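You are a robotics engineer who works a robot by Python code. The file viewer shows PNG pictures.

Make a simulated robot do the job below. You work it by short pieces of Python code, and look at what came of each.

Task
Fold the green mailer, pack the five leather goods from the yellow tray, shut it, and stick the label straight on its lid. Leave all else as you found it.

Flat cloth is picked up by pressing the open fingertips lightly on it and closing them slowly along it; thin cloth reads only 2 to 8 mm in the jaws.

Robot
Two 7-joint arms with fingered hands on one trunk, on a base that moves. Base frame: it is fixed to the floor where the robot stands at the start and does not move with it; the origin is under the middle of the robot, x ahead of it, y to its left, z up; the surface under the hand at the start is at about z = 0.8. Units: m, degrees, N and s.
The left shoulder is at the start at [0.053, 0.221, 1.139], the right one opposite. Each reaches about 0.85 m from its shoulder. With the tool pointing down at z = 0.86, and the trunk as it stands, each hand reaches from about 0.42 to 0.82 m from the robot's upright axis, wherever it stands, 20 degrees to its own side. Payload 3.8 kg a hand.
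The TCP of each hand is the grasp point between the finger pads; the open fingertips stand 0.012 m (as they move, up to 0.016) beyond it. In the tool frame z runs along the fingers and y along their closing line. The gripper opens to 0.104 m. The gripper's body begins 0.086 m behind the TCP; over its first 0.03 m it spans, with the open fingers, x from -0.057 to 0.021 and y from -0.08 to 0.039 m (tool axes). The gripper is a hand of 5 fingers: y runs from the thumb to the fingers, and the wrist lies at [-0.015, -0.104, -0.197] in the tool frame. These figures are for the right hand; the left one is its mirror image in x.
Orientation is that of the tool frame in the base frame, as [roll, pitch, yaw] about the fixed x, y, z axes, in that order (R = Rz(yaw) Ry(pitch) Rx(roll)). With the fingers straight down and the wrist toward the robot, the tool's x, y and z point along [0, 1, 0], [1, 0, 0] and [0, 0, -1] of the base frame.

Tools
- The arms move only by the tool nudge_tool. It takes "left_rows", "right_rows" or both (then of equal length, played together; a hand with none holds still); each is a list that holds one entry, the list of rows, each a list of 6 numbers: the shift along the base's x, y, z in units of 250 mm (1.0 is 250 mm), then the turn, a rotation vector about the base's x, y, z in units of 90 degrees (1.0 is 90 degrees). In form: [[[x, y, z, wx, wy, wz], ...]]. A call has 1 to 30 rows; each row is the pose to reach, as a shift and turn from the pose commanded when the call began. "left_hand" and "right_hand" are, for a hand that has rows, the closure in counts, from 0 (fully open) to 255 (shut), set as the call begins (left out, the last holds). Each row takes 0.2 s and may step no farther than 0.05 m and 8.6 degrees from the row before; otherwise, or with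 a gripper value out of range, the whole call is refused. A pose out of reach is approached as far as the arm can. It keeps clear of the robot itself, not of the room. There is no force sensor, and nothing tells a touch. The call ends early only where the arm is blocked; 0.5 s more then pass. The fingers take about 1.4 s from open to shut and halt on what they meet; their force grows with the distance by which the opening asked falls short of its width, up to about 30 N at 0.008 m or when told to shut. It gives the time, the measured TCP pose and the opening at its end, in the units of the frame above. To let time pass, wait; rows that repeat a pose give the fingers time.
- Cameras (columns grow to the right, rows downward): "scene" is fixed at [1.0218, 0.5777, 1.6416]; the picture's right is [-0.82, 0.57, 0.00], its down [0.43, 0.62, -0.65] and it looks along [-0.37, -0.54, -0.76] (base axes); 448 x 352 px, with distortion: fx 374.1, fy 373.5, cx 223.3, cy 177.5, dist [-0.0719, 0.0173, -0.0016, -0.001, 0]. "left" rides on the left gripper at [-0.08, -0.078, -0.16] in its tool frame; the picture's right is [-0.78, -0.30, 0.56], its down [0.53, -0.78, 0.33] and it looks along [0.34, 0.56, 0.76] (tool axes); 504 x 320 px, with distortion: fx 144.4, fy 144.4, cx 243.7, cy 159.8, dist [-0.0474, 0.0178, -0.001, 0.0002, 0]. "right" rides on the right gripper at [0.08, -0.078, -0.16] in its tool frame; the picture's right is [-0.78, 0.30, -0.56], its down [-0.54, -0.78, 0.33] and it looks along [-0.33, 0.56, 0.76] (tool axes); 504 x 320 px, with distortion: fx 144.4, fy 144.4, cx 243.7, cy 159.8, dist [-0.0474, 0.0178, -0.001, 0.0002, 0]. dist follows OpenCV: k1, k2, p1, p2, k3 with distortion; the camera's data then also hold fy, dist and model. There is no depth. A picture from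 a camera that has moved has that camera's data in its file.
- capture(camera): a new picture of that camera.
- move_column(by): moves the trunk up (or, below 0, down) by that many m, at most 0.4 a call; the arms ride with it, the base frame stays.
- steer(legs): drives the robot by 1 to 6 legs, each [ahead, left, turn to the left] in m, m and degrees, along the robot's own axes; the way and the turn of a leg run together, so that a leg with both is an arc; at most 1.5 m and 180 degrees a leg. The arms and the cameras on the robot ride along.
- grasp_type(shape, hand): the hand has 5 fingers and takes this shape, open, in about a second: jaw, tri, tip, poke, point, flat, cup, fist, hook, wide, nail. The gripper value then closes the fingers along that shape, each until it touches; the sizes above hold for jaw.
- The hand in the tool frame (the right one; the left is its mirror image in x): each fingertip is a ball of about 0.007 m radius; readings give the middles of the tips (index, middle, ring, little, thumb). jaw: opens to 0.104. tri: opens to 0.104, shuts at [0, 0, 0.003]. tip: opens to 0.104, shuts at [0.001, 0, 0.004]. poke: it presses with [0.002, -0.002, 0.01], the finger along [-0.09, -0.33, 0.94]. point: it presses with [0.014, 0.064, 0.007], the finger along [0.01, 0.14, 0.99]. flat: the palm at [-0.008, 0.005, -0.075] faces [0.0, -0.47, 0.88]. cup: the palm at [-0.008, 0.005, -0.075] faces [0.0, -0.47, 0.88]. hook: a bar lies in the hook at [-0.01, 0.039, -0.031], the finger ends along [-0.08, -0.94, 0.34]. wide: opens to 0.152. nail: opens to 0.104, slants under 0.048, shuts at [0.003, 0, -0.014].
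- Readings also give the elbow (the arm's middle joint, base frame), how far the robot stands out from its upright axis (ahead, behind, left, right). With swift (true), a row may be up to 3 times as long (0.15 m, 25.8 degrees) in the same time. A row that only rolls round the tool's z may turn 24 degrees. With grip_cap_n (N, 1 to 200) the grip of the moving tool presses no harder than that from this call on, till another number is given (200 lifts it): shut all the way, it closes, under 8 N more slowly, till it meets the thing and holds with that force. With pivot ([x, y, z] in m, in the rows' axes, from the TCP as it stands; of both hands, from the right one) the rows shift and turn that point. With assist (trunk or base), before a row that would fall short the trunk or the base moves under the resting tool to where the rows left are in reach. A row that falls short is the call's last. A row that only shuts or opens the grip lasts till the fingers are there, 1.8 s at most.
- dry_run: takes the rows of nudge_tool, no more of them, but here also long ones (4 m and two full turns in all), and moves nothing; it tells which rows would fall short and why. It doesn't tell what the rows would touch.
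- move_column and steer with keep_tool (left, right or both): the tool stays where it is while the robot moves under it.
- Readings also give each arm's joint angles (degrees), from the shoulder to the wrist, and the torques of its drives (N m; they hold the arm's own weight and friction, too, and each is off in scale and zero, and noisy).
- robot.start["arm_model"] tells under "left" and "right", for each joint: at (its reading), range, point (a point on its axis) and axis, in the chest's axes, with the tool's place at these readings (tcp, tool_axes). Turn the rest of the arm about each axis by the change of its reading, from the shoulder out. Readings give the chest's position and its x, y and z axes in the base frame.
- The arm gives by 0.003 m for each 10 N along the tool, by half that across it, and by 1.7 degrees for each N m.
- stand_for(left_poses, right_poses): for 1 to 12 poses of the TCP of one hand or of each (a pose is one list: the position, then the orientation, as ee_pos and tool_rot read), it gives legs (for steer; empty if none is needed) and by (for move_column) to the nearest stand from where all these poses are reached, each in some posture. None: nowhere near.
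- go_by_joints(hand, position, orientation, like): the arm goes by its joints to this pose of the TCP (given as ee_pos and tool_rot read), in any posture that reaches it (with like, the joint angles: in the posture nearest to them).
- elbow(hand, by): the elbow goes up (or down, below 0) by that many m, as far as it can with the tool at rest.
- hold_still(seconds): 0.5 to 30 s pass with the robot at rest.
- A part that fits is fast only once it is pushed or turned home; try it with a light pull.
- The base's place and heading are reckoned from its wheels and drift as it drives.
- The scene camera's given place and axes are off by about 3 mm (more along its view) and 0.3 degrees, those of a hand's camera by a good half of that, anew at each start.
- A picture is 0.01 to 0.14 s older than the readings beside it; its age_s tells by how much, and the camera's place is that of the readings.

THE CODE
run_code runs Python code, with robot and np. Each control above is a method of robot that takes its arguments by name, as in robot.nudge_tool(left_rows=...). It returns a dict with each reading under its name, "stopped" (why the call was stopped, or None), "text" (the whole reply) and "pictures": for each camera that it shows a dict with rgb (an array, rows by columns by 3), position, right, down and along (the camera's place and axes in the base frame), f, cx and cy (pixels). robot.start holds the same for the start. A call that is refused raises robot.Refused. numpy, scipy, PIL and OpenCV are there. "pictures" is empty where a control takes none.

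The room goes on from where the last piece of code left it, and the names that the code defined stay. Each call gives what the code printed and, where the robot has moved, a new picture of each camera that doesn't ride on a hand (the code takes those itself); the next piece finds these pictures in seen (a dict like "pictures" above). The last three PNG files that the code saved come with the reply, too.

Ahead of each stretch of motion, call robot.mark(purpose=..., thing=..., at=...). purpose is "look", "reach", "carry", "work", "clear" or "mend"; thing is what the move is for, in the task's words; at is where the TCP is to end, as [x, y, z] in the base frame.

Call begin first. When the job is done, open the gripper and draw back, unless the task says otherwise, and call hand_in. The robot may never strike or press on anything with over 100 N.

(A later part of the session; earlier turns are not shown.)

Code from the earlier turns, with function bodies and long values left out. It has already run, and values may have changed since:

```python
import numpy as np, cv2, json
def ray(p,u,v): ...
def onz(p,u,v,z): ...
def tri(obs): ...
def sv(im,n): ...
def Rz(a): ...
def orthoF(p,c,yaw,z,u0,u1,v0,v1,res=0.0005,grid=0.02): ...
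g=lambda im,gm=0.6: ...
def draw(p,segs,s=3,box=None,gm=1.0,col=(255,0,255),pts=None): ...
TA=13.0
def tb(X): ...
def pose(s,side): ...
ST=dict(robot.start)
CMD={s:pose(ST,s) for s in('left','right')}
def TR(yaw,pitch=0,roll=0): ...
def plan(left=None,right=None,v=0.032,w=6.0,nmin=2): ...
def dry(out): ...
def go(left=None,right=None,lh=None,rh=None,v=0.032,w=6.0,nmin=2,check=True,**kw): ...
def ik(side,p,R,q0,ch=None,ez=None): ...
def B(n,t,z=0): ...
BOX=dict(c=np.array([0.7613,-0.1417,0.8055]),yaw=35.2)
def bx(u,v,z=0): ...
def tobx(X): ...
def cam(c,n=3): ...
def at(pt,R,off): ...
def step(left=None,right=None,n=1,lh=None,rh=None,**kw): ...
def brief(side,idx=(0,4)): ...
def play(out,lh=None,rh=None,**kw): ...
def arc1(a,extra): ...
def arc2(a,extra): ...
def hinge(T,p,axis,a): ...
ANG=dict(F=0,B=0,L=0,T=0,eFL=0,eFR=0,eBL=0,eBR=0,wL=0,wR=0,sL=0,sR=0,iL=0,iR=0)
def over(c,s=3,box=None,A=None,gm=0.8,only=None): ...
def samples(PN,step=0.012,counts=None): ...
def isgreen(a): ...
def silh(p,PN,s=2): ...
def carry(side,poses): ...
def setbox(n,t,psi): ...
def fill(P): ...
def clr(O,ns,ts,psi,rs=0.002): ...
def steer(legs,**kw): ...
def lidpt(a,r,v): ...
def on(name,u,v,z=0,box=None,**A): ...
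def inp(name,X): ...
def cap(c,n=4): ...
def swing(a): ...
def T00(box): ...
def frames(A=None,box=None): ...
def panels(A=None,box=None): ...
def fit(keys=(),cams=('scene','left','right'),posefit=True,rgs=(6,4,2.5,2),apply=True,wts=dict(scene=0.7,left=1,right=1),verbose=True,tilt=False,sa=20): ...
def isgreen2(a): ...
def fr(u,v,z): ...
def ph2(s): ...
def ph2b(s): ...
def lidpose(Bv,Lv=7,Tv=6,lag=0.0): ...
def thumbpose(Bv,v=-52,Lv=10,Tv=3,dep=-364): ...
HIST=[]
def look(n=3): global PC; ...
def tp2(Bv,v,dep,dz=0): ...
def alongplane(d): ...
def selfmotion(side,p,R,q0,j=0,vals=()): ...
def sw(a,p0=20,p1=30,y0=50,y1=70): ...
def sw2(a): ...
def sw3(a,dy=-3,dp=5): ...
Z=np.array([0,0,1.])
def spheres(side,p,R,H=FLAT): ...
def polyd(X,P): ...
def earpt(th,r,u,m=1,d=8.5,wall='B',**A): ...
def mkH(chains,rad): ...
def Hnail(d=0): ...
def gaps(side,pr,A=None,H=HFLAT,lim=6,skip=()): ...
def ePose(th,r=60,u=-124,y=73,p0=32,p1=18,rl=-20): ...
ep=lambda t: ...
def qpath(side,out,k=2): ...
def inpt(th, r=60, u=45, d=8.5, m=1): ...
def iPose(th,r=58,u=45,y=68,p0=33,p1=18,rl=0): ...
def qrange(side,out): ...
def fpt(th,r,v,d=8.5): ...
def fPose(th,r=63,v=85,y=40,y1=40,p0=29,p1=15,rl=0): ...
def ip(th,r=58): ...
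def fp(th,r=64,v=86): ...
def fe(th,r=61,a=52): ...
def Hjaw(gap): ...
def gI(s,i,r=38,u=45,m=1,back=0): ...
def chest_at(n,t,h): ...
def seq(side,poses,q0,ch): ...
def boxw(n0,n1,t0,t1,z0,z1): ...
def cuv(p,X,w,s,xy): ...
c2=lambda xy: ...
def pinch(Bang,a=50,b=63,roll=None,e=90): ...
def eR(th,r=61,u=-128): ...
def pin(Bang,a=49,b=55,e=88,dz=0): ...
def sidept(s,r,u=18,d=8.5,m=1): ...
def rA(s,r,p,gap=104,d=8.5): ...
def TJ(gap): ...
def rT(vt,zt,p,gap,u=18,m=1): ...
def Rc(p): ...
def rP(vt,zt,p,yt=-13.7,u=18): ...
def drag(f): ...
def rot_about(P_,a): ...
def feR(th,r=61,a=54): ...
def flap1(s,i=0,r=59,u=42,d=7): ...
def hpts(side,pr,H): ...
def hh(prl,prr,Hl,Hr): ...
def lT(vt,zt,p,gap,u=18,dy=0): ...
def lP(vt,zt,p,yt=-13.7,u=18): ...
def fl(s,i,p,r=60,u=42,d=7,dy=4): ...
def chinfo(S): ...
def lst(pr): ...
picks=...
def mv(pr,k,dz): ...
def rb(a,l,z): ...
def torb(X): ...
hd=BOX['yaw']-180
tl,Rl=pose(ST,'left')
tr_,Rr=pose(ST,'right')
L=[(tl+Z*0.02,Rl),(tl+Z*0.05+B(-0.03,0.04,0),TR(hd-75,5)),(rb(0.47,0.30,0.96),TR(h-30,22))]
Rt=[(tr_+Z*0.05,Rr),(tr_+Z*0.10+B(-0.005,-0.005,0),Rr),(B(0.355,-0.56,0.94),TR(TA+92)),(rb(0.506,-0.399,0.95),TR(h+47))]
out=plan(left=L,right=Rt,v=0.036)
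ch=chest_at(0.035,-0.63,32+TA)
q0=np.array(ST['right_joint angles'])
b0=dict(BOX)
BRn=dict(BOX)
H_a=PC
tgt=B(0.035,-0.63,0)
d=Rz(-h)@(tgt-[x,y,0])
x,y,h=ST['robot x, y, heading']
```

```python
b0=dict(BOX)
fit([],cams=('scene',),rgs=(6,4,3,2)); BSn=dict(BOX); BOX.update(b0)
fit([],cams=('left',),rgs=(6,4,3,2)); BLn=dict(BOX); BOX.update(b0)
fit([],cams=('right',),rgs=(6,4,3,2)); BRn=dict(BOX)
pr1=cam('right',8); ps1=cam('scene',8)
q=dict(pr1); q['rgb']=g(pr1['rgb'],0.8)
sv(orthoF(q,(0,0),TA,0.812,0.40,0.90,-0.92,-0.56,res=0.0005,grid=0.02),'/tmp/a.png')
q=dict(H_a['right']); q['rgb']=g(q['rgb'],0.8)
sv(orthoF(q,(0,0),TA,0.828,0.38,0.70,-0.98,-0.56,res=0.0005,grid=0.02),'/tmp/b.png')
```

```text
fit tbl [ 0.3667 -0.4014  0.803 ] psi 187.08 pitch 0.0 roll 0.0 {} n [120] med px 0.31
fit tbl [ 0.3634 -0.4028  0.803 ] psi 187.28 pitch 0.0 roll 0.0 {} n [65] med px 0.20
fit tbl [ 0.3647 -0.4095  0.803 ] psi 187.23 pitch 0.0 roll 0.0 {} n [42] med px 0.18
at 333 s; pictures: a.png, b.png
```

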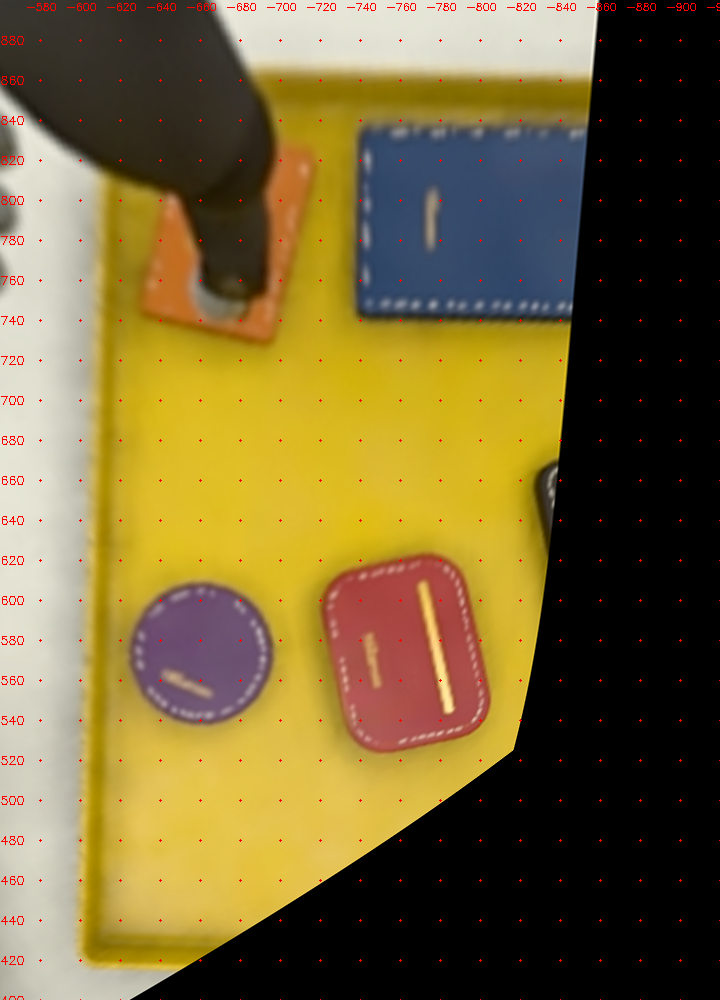

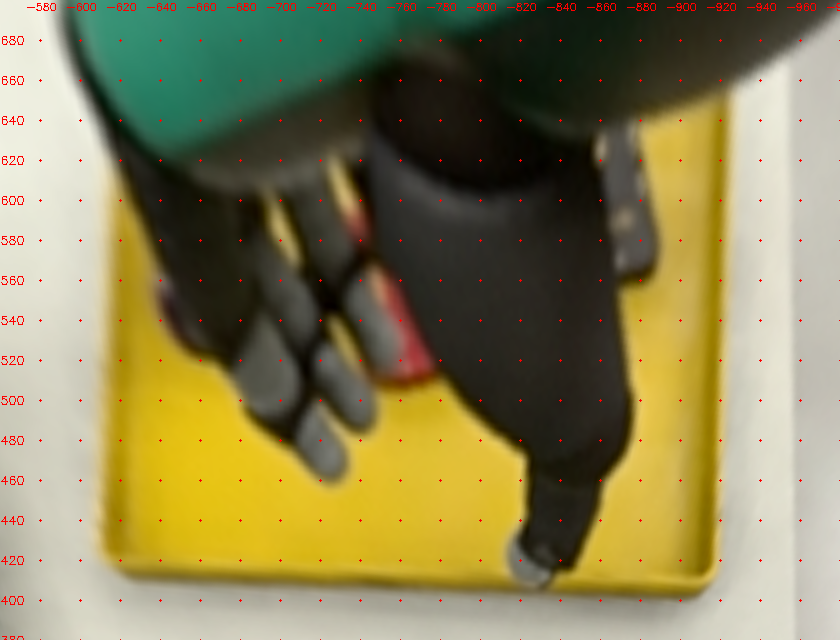

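```python
pre=(B(0.775,-0.678,0.872),TR(TA+77.8))
robot.mark(purpose='reach',thing='orange card holder',at=list(map(float,B(0.784,-0.675,0.816))))
go(right=[pre],rh=int(255*(1-80/104)),v=0.035)
brief('right',(0,1,2,3,4))
pr2=cam('right',8)
sv(draw(pr2,[],3,None,0.8),'/tmp/b.png')
q=dict(pr2); q['rgb']=g(pr2['rgb'],0.8)
sv(orthoF(q,(0,0),TA,0.812,0.66,0.90,-0.90,-0.56,res=0.0004,grid=0.02),'/tmp/a.png')
```

```text
dry(5 rows): every row is in reach
right z 0.8710 err [-1.2 -1.3 -1. ] deg 0.1 F [-1.7 -8.4 24.3] tips [[6.7, 46.6, 4.5], [-10.8, 47.2, 3.5], [-28.3, 48.4, 0.2], [-42.7, 48.6, -13.7], [-0.5, -47.7, 2.9]]
at 335 s; pictures: scene, b.png, a.png
```

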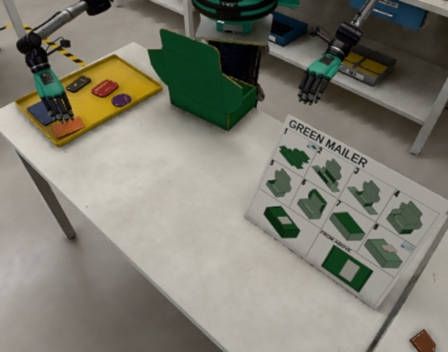

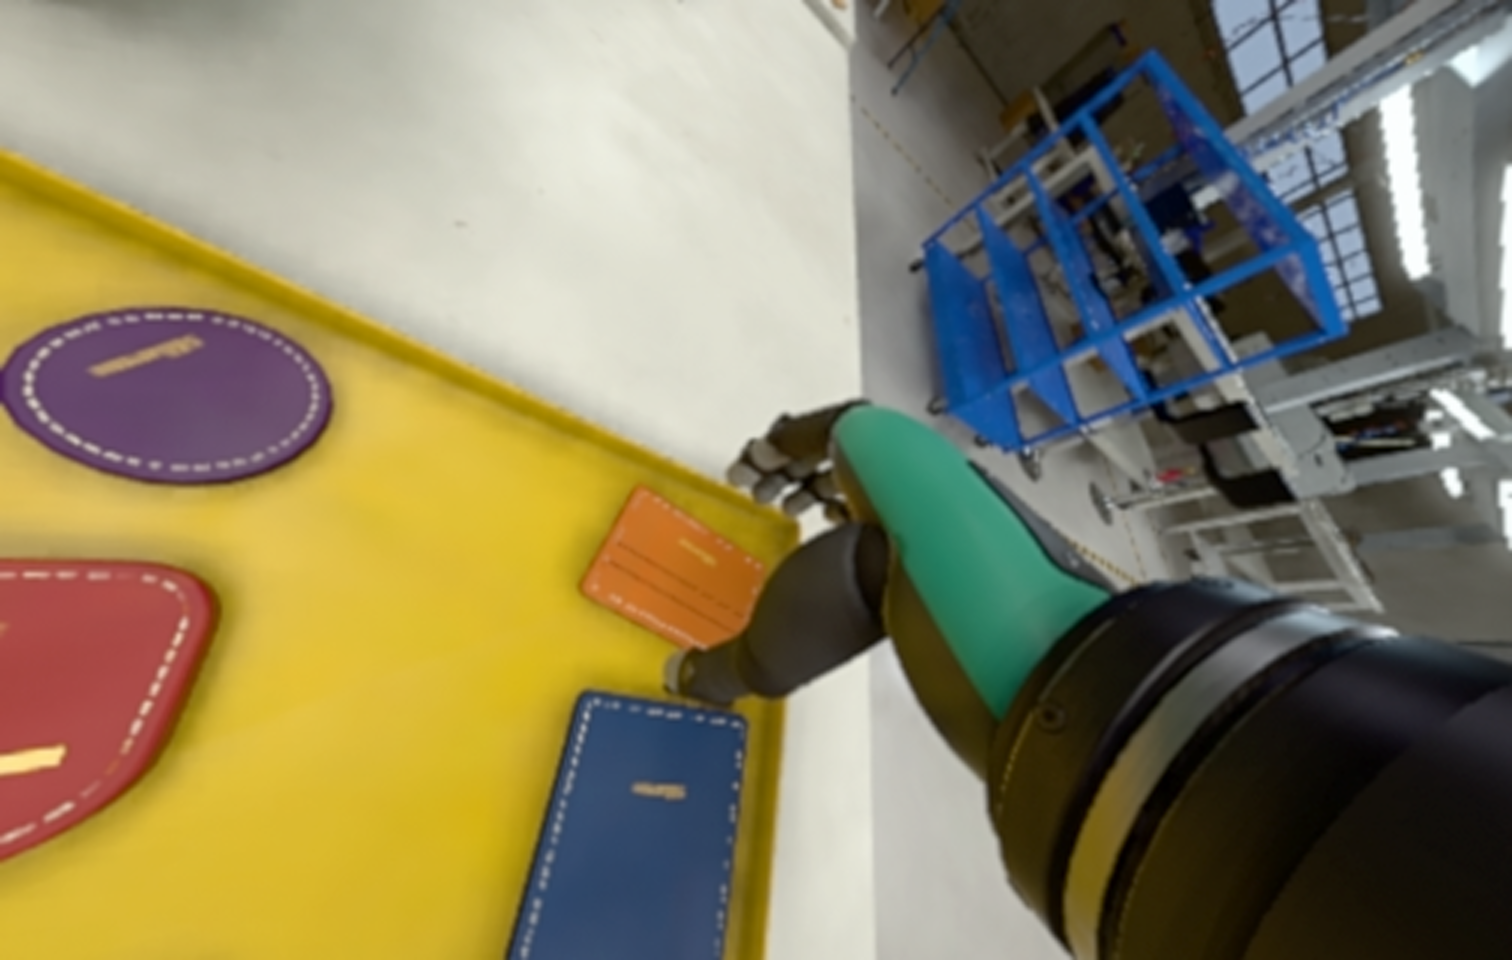

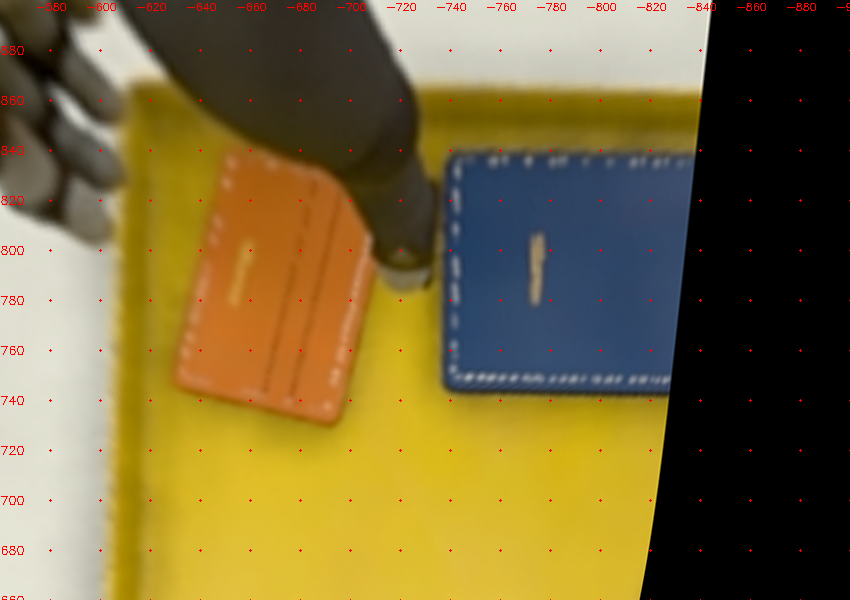

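```python
Rg=TR(TA+77,1.0); cg=B(0.7853,-0.6732,0.8135)
gp=at(cg,Rg,np.array([-0.002,0.0015,0]))
go(right=[(gp[0]+Z*0.03,Rg),gp],v=0.016)
brief('right',(0,1,2,3,4)); print(tb(pose(ST,'right')[0]))
pp=cam('right',4); sv(draw(pp,[],8,(190,110,340,260),0.8),'/tmp/a.png')
```

```text
dry(5 rows): every row is in reach
right z 0.8160 err [-2.3 -0.5  2.5] deg 0.1 F [-2.1 -6.3 20.7] tips [[6.7, 46.6, 4.5], [-10.5, 46.0, 3.6], [-28.3, 48.4, 0.2], [-42.7, 48.6, -13.7], [-0.3, -49.1, 2.2]]
[ 0.7806 -0.6742  0.816 ]
at 336 s; pictures: scene, a.png
```

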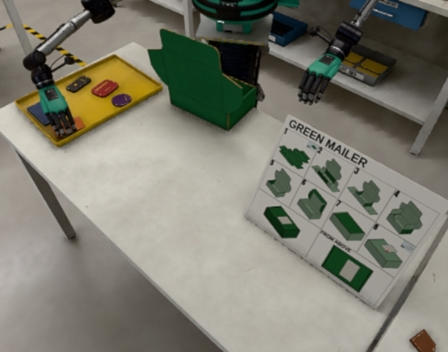

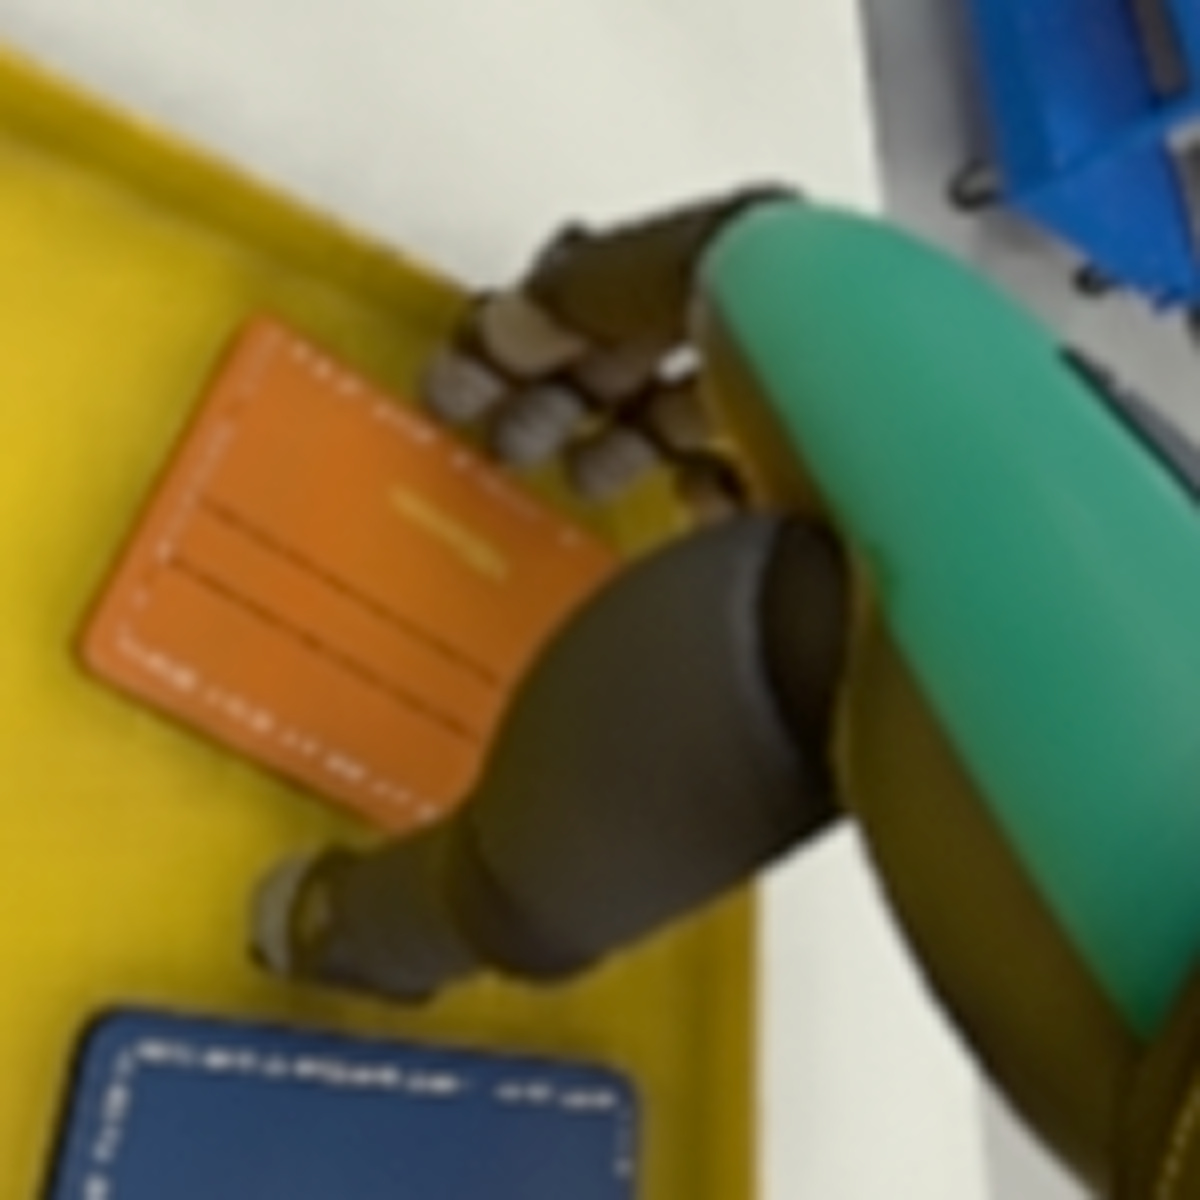

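```python
step(right=(0,0,0),n=3,rh=255,grip_cap_n=12)
brief('right',(0,1,2,3,4)); print({k:v for k,v in ST.items() if 'open' in k})
robot.mark(purpose='carry',thing='orange card holder',at=list(map(float,bx(5,50,16))))
go(right=[(CMD['right'][0]+Z*0.045,CMD['right'][1])],v=0.014,check=False)
brief('right',(0,1,2,3,4)); print({k:v for k,v in ST.items() if 'open' in k})
pp=cam('right',4); sv(draw(pp,[],8,(190,110,340,260),0.8),'/tmp/a.png')
```

```text
right z 0.8166 err [-1.5  1.2  3.1] deg 0.1 F [-1.3 -7.2 21.3] tips [[5.6, 37.1, 4.5], [-10.5, 38.3, 4.3], [-27.7, 36.8, 0.4], [-42.0, 34.4, -12.0], [-0.9, -45.1, 2.9]]
{}
right z 0.8573 err [-0.   1.  -1.2] deg 0.1 F [-1.7 -7.9 25.2] tips [[6.1, 34.9, 4.0], [-10.5, 38.3, 4.3], [-29.0, 30.6, 0.2], [-42.0, 31.1, -12.4], [-0.1, -36.6, 3.2]]
{}
at 339 s; pictures: scene, a.png
```

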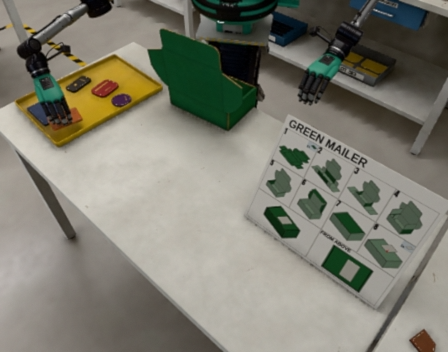

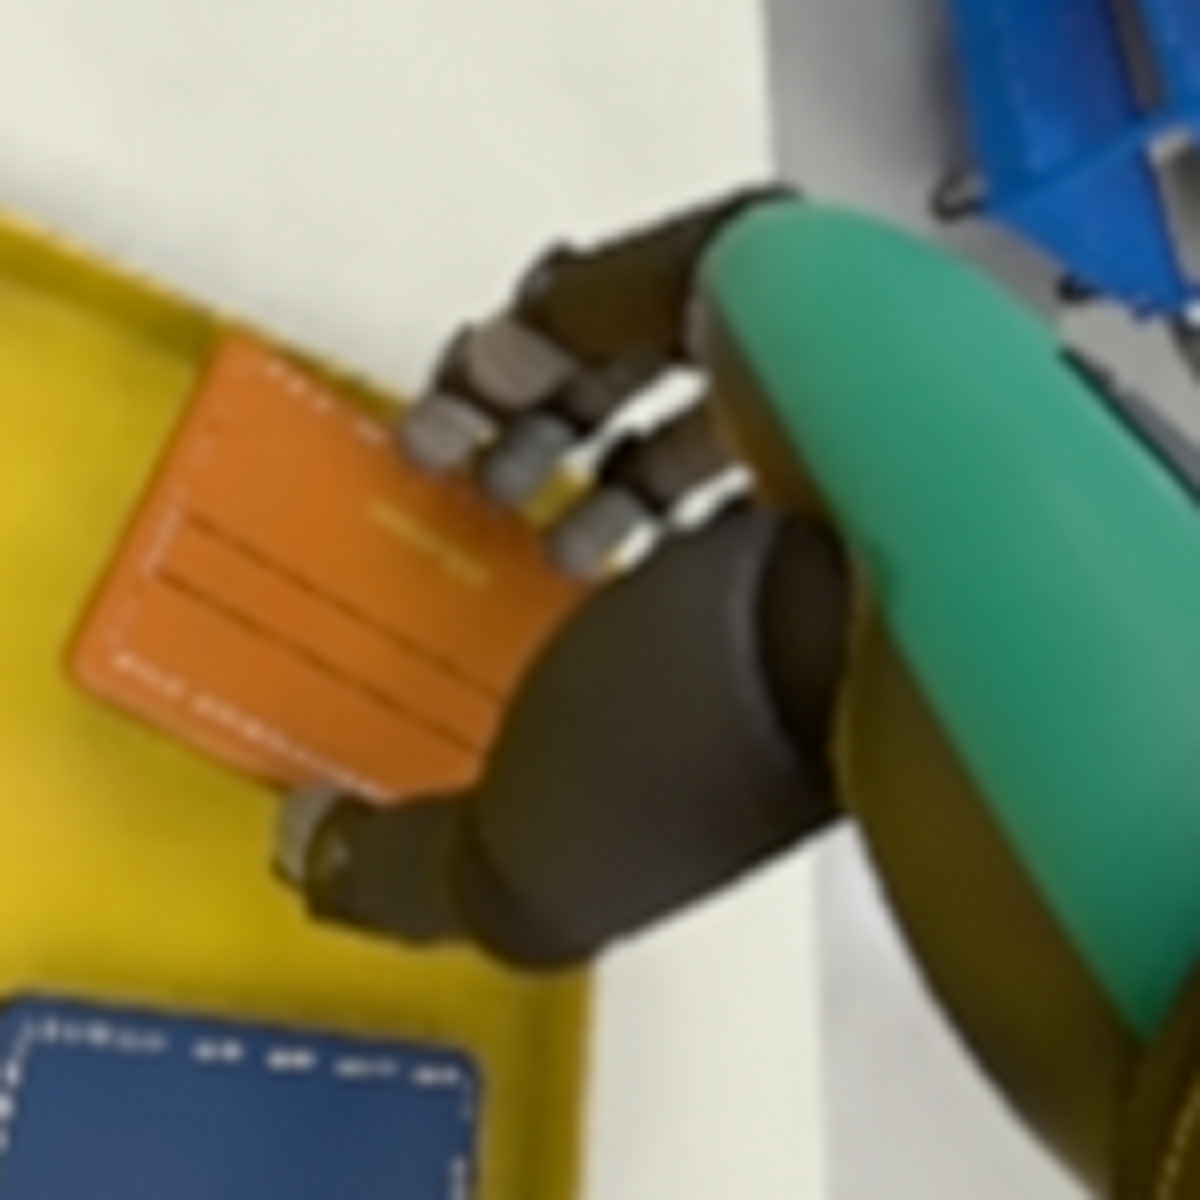

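```python
BOX.update(BRn); hd=BOX['yaw']-180; ANG['L']=-4.7
Rp=TR(hd+90,1.0)
way=[(B(0.70,-0.685,0.875),TR(TA+80,1)),(B(0.50,-0.70,0.885),TR(TA+88,1)),(B(0.41,-0.675,0.90),TR(TA+93,1)),(bx(0,195,104),Rp),(bx(0,120,104),Rp),(bx(0,56,92),Rp),(bx(0,50,50),Rp),(bx(0,50,15),Rp)]
o=plan(right=way,v=0.02)
print([ (i,g_) for i,g_ in ((i,gaps('right',p_,H=Hjaw(66),lim=14)) for i,p_ in enumerate(o['right'])) if g_])
go(right=way[:2],v=0.03)
brief('right',(0,1,2,3,4))
pp=cam('right',4); sv(draw(pp,[],8,(190,110,340,260),0.8),'/tmp/a.png'); pr3=pp;  sv(draw(pp,[],3,None,0.8),'/tmp/b.png')
```

```text
[(28, {'sL': '13@t3.0', 'iL': '13@t3.0'}), (33, {'iL': '12@t1.0'}), (34, {'base': '5@m3.0', 'iL': '12@t1.0', 'table': '6@m3.0'})]
dry(11 rows): every row is in reach
right z 0.8839 err [ 1.  -0.9 -1.1] deg 0.5 F [ -1.7 -16.1  29.5] tips [[6.1, 34.9, 4.0], [-10.5, 38.3, 4.3], [-27.6, 27.9, -0.2], [-42.0, 31.1, -12.4], [-0.1, -36.6, 3.2]]
at 341 s; pictures: scene, a.png, b.png
```

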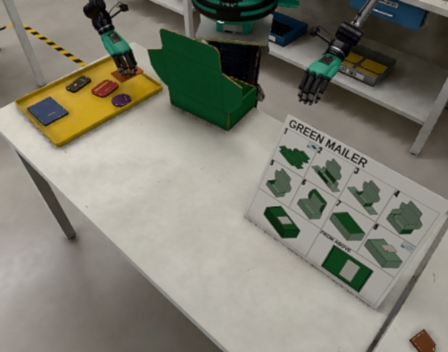

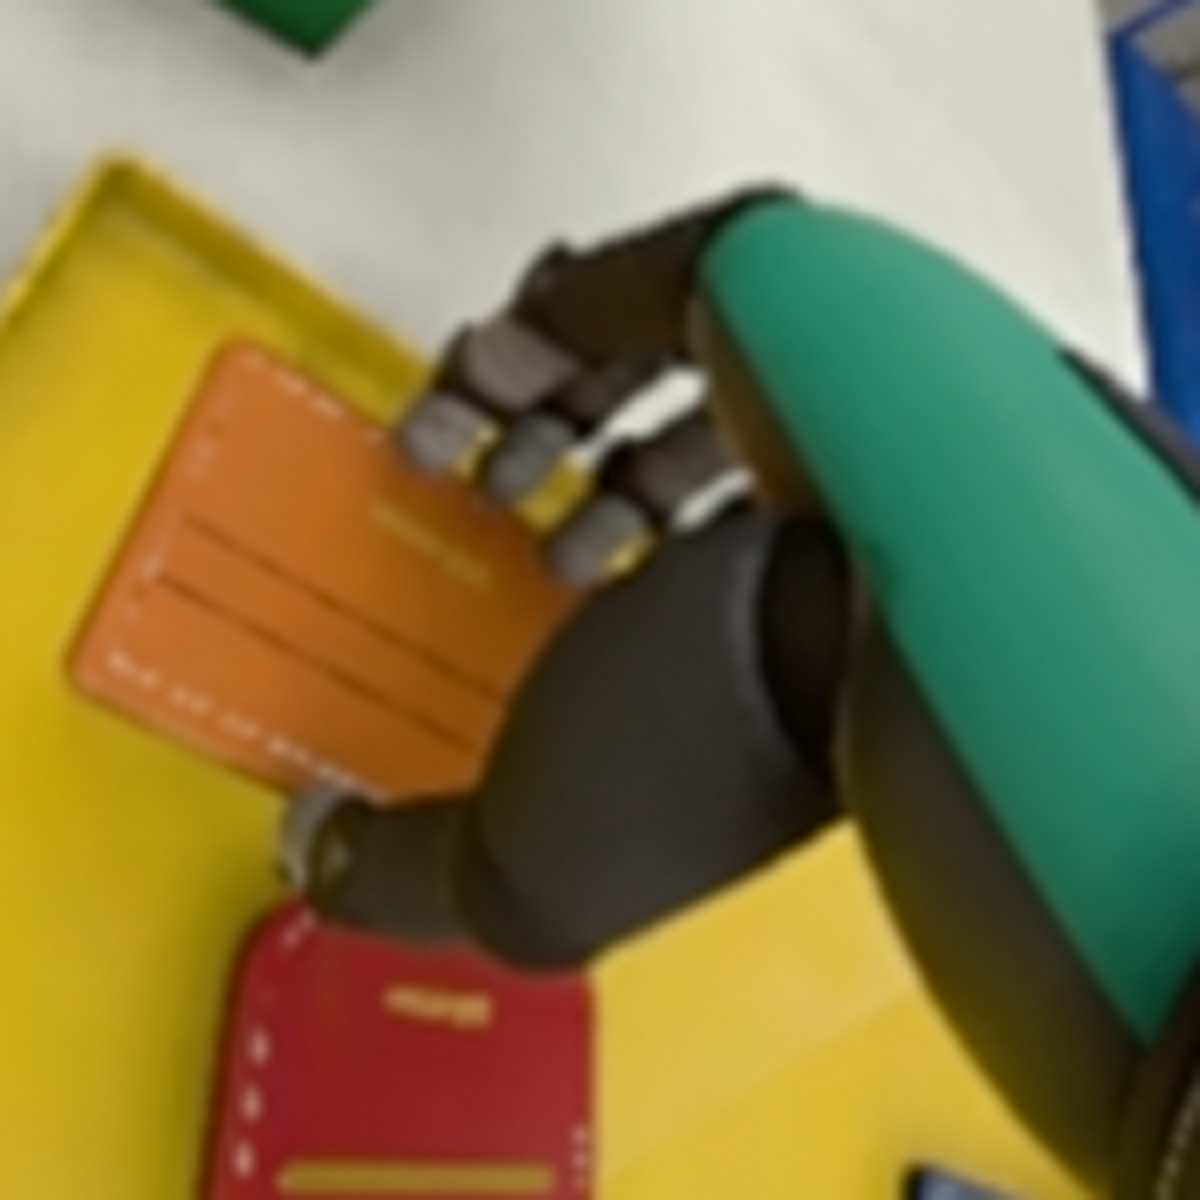

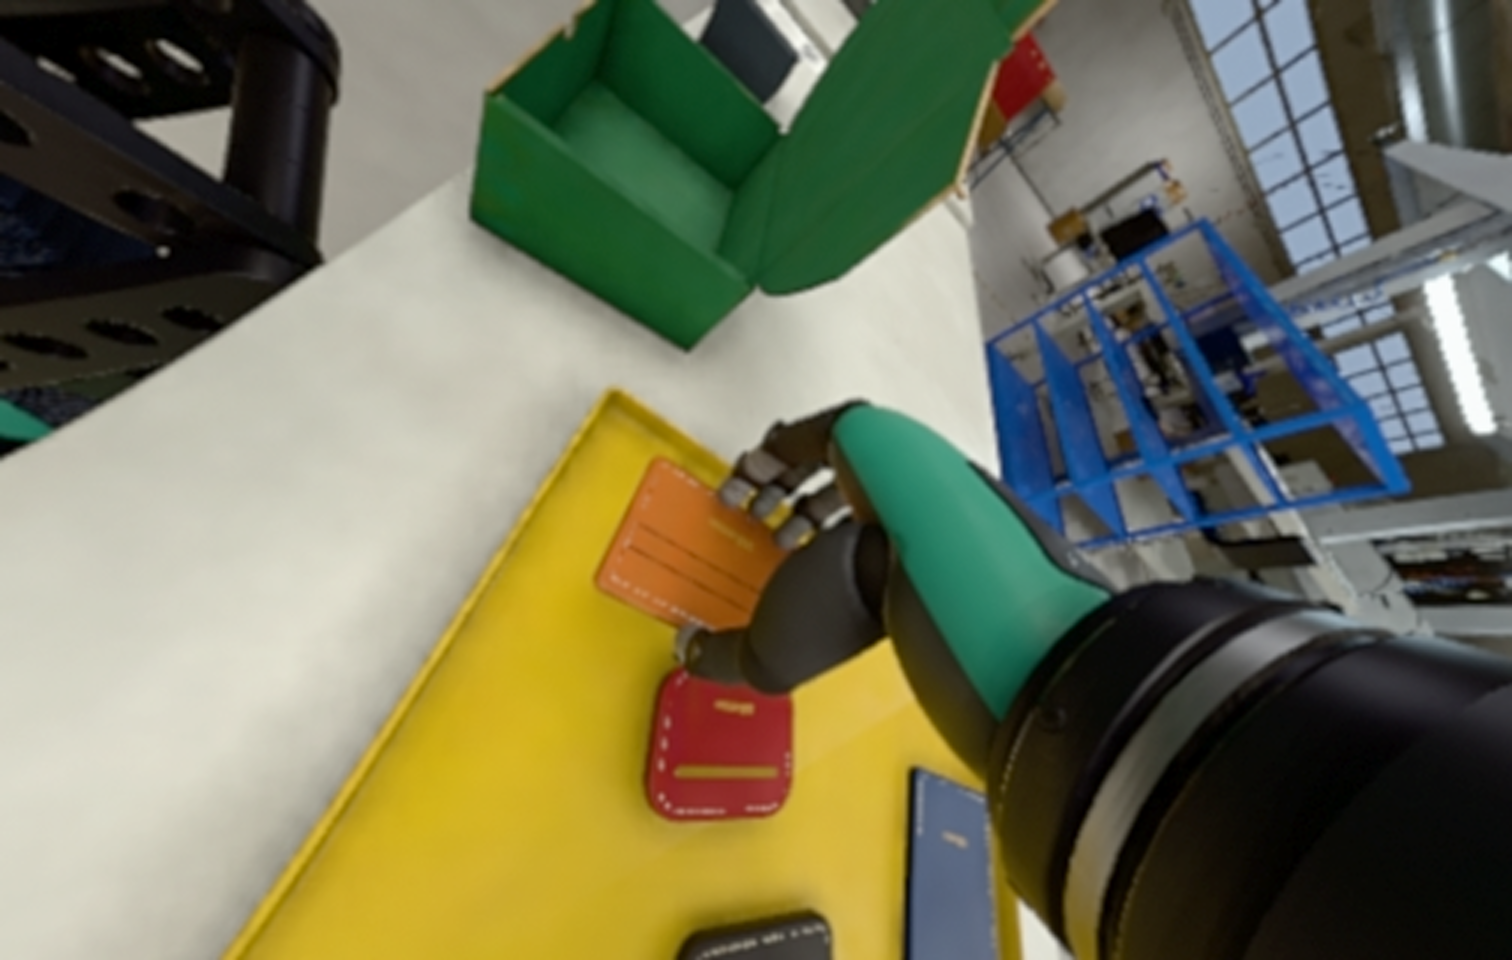

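```python
way2=way[2:-2]+[(bx(0,48,50),Rp),(bx(0,48,13.5),Rp)]
go(right=way2,v=0.028)
brief('right',(0,1,2,3,4)); print(tobx(pose(ST,'right')[0]))
look(); sv(over('right',3),'/tmp/b.png')
```

```text
dry(15 rows): right hand would fall short: row 3, 4, 5, 6, 7, 8, 9, 10, 11, 12, 13, 14, 15 (row 3: joint 4 at its end (1 is at the shoulder); short by 0.01 m and 0.0 degrees; another posture of the arm reaches the last pose; with assist the robot looks for a place from which the rows are in reach)
Traceback (most recent call last):
  File "code186", line 3, in <module>
    go(right=way2,v=0.028)
    ~~^^^^^^^^^^^^^^^^^^^^
  File "code10", line 66, in go
    if check and not dry(out): raise RuntimeError('would fall short')
                               ^^^^^^^^^^^^^^^^^^^^^^^^^^^^^^^^^^^^^^
RuntimeError: would fall short
at 341 s; pictures: scene
```

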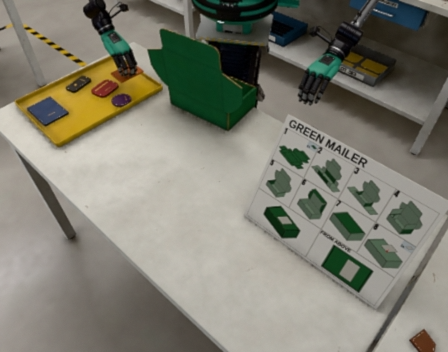

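```python
x,y,h=ST['robot x, y, heading']; d=Rz(-h)@B(-0.07,0,0)
steer([[float(d[0]),float(d[1]),0.0]])
x,y,h=ST['robot x, y, heading']; print(tb(np.array([x,y,0])),h-TA, tb(pose(ST,'right')[0]))
brief('right',(0,1,2,3,4))
look(); fit([],cams=('right',),rgs=(6,4,3,2)); BRn=dict(BOX); hd=BOX['yaw']-180
Rp=TR(hd+90,1.0)
way2=[(bx(-8,230,99),TR(hd+88,1)),(bx(-2,170,105),Rp),(bx(0,110,104),Rp),(bx(0,54,92),Rp),(bx(0,48,50),Rp),(bx(0,48,13.5),Rp)]
o=plan(right=way2,v=0.028)
print([ (i,g_) for i,g_ in ((i,gaps('right',p_,H=Hjaw(62),lim=14)) for i,p_ in enumerate(o['right'])) if g_]); print(qrange('right',o))
dry(o)
sv(over('right',3),'/tmp/b.png')
```

```text
steer None [0.1138, -0.5751, 44.9] []
[-0.0185 -0.586   0.    ] 31.9 [ 0.4298 -0.7003  0.8845]
right z 0.8845 err [0. 0. 0.] deg 0.0 F [ -2.3 -16.2  29.2] tips [[6.2, 13.3, 4.1], [-10.5, 16.5, 4.0], [-28.0, 18.1, 0.0], [-43.1, 19.7, -11.8], [0.2, -15.7, 3.9]]
fit tbl [ 0.3633 -0.4105  0.803 ] psi 187.59 pitch 0.0 roll 0.0 {} n [164] med px 0.52
[(12, {'base': '3@m3.0', 'table': '5@m3.0'})]
min [ 39.  59. -61. 125.  68. -64. -64.] max [ 49. 118. -39. 137. 133. -36.  -8.] step 10 err 0.0
dry(13 rows): every row is in reach
at 343 s; pictures: scene, b.png
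```

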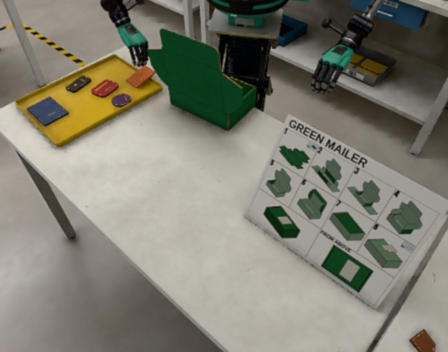

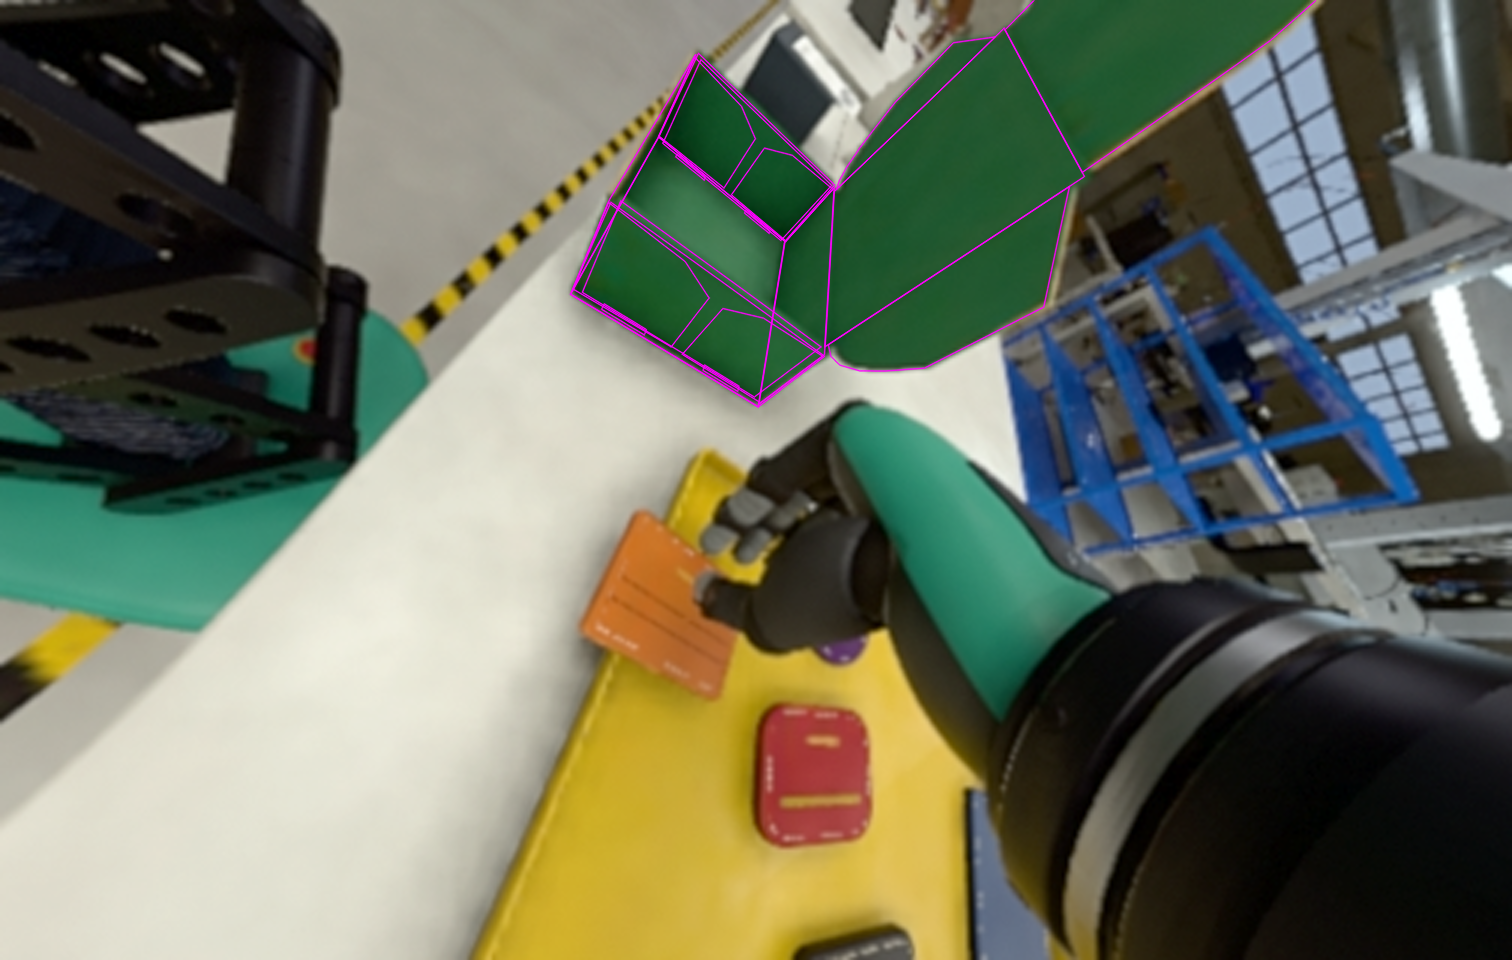

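```python
pa=cam('right',8); ps=cam('scene',8)
sv(draw(pa,[],10,(180,140,290,250),0.8),'/tmp/a.png')
sv(draw(ps,[],16,(110,50,170,100),0.8),'/tmp/b.png')
print(tb(pa['position']))
```

```text
[ 0.3447 -0.7791  1.0421]
at 343 s; pictures: a.png, b.png
```

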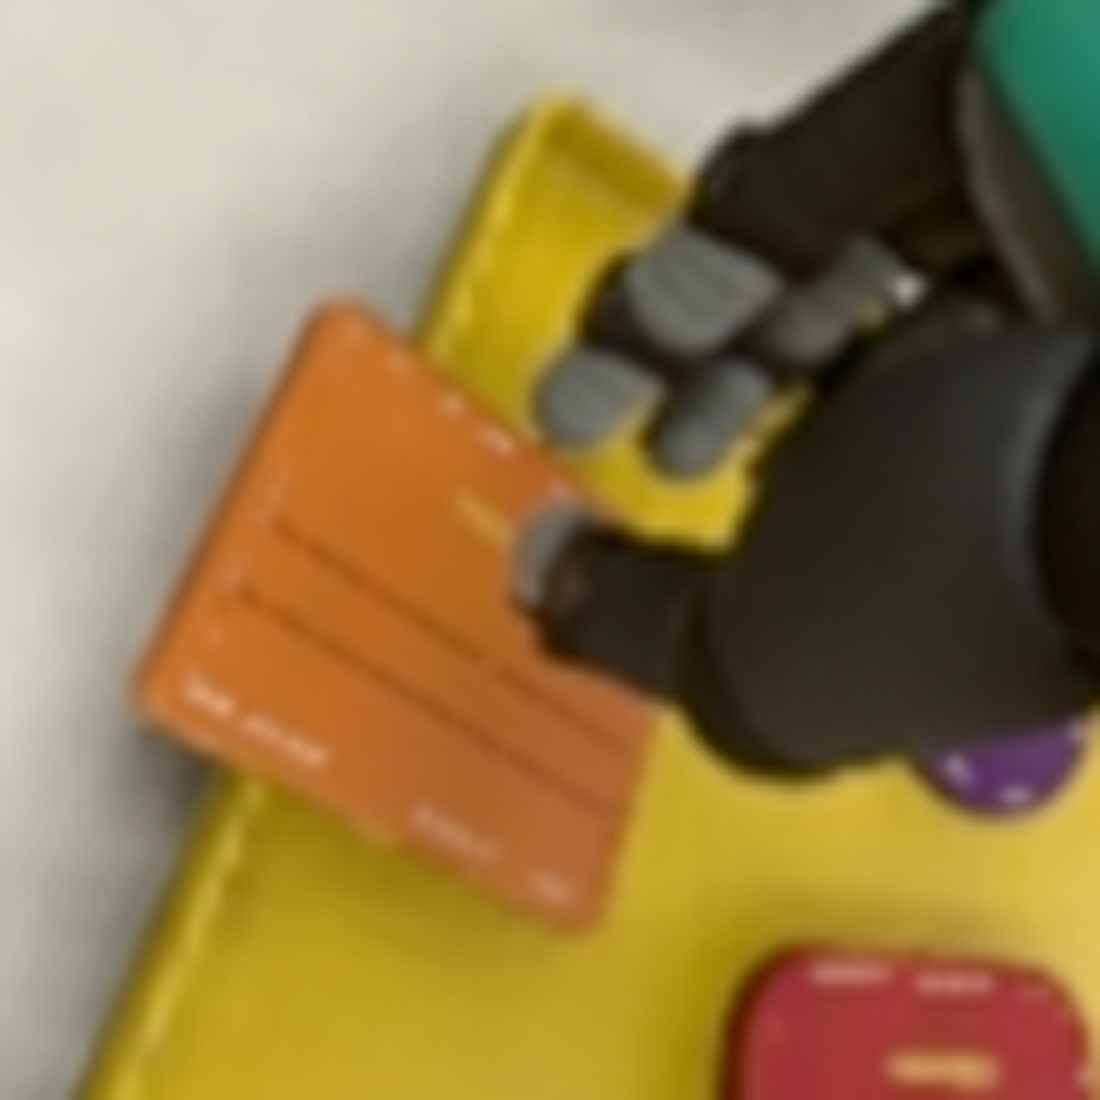

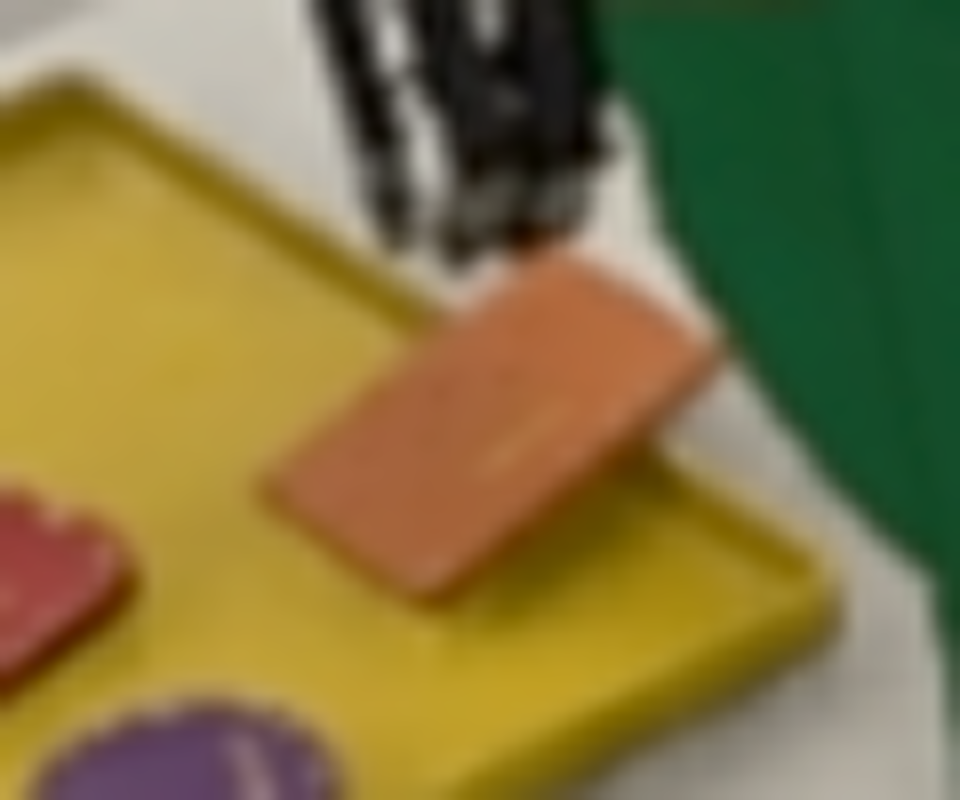

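```python
b0=dict(BOX); fit([],cams=('scene',),rgs=(6,4,3,2)); dS=b0['c']-BOX['c']; BOX.update(b0); print(dS)
ps2=dict(ps); ps2['position']=np.array(ps['position'])+dS
def uvz(x,y,s,o): return ((x+0.5)/s-0.5+o[0],(y+0.5)/s-0.5+o[1])
C={}
for nm,a,b in (('NL',(335,283),(738,346)),('NR',(122,705),(555,230)),('FR',(598,950),(252,485))):
    X,e=tri([(pa,*uvz(*a,10,(180,140))),(ps2,*uvz(*b,16,(110,50)))]); C[nm]=X; print(nm,tb(X).round(4),e)
print(np.linalg.norm(C['NL']-C['NR']),np.linalg.norm(C['FR']-C['NR']))
cc=(C['NL']+C['FR'])/2; ax=(C['FR']-C['NR']); ax/=np.linalg.norm(ax); print(tb(cc),tb(ax),np.degrees(np.arcsin(ax[2])), tb(C['NL']-C['NR']))
```

```text
fit tbl [ 0.3663 -0.4016  0.803 ] psi 187.41 pitch 0.0 roll 0.0 {} n [117] med px 0.31
[-0.0009 -0.0094  0.    ]
NL [ 0.3939 -0.6747  0.8402] [0.0016, 0.0016]
NR [ 0.3914 -0.7444  0.841 ] [0.0012, 0.0012]
FR [ 0.4868 -0.7466  0.817 ] [0.0017, 0.0017]
0.06968087626138686 0.09843503424998341
[ 0.4404 -0.7106  0.8286] [ 0.9696 -0.0224 -0.2437] -14.102906854048056 [ 0.0025  0.0696 -0.0008]
at 343 s; pictures: none, as the robot has not moved
```

```python
ims=[]
for z in (0.820,0.825,0.830):
    row=[]
    for pp in (H_a['right'],pr1,pr3,pa):
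        q=dict(pp); q['rgb']=g(pp['rgb'],0.9)
        row.append(orthoF(q,(0,0),TA,z,0.395,0.465,-0.66,-0.585,res=0.00025,grid=0.01))
    ims.append(np.hstack(row))
sv(np.vstack(ims),'/tmp/a.png')
for pp in (H_a['right'],pr1,pr3,pa): print(tb(pp['position']))
```

```text
[ 0.2648 -0.8194  1.1076]
[ 0.5958 -0.7203  1.1076]
[ 0.4147 -0.7781  1.0412]
[ 0.3447 -0.7791  1.0421]
at 343 s; pictures: a.png
```

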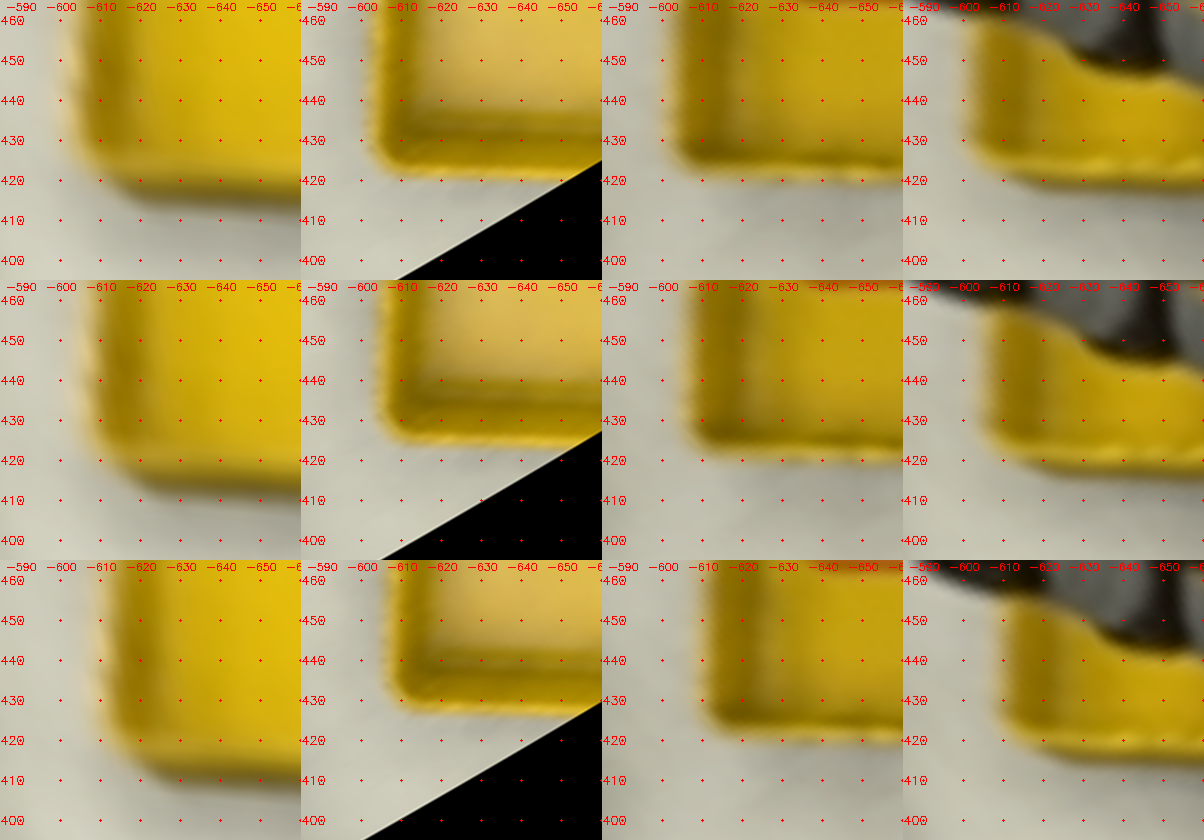

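```python
def onplane(p,u,v,P0,nrm):
    d=ray(p,u,v); o=np.array(p['position']); return o+d*((P0-o)@nrm)/(d@nrm)
for top in (0.8265,0.830):
    nrm=B(0.225,0,1); P0=B(0.420,-0.71,top)
    C={nm:onplane(pa,*uvz(*a,10,(180,140)),P0,nrm) for nm,a in (('NL',(335,283)),('NR',(122,705)),('FR',(598,950)))}
    print({k:tb(v).round(4) for k,v in C.items()},np.linalg.norm(C['NL']-C['NR']),np.linalg.norm(C['FR']-C['NR']),tb((C['NL']+C['FR'])/2))
# size of the card holder from the close view at the first grasp
pg=HIST[-1][1]['right']
for z in (0.808,0.811,0.814):
    a=onz(pr2,*uvz(640,484,3,(0,0)),z); b=onz(pr2,*uvz(578,590,3,(0,0)),z); print(z,np.linalg.norm(a-b))
```

```text
{'NL': array([ 0.3974, -0.6712,  0.8316]), 'NR': array([ 0.3945, -0.7436,  0.8322]), 'FR': array([ 0.4928, -0.7466,  0.8101])} 0.07239660821220599 0.1008046906150774 [ 0.4451 -0.7089  0.8209]
{'NL': array([ 0.3965, -0.6731,  0.8353]), 'NR': array([ 0.3936, -0.7442,  0.8359]), 'FR': array([ 0.4902, -0.7472,  0.8142])} 0.07112107326251381 0.09902864185882139 [ 0.4433 -0.7102  0.8248]
0.808 0.06899973864647778
0.811 0.0680706055677981
0.814 0.06714147248911843
at 343 s; pictures: none, as the robot has not moved
```

```python
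Rg=TR(TA+88,0.5,13); cg=B(0.4442,-0.7092,0.8195)
gp=at(cg,Rg,np.array([-0.002,0.0,0.0035]))
robot.mark(purpose='mend',thing='orange card holder',at=list(map(float,gp[0])))
go(right=[(gp[0]-Rg[:,2]*0.04,Rg),gp],rh=int(255*(1-84/104)),v=0.011,w=4,nmin=8)
brief('right',(0,1,2,3,4)); print(tb(pose(ST,'right')[0]))
pp=cam('right',6); sv(draw(pp,[],8,(190,110,340,260),0.8),'/tmp/a.png')
ps=cam('scene',8); sv(draw(ps,[],16,(110,50,170,100),0.7),'/tmp/b.png')
```

```text
dry(8 rows): every row is in reach
right z 0.8238 err [ 0.3 -1.9  0.4] deg 0.4 F [  0.7 -16.1  32.9] tips [[6.7, 48.1, 4.1], [-10.8, 49.3, 4.0], [-26.6, 50.4, 0.6], [-41.4, 50.0, -15.0], [-0.5, -49.8, 3.2]]
[ 0.4429 -0.7112  0.8238]
at 345 s; pictures: scene, a.png, b.png
```

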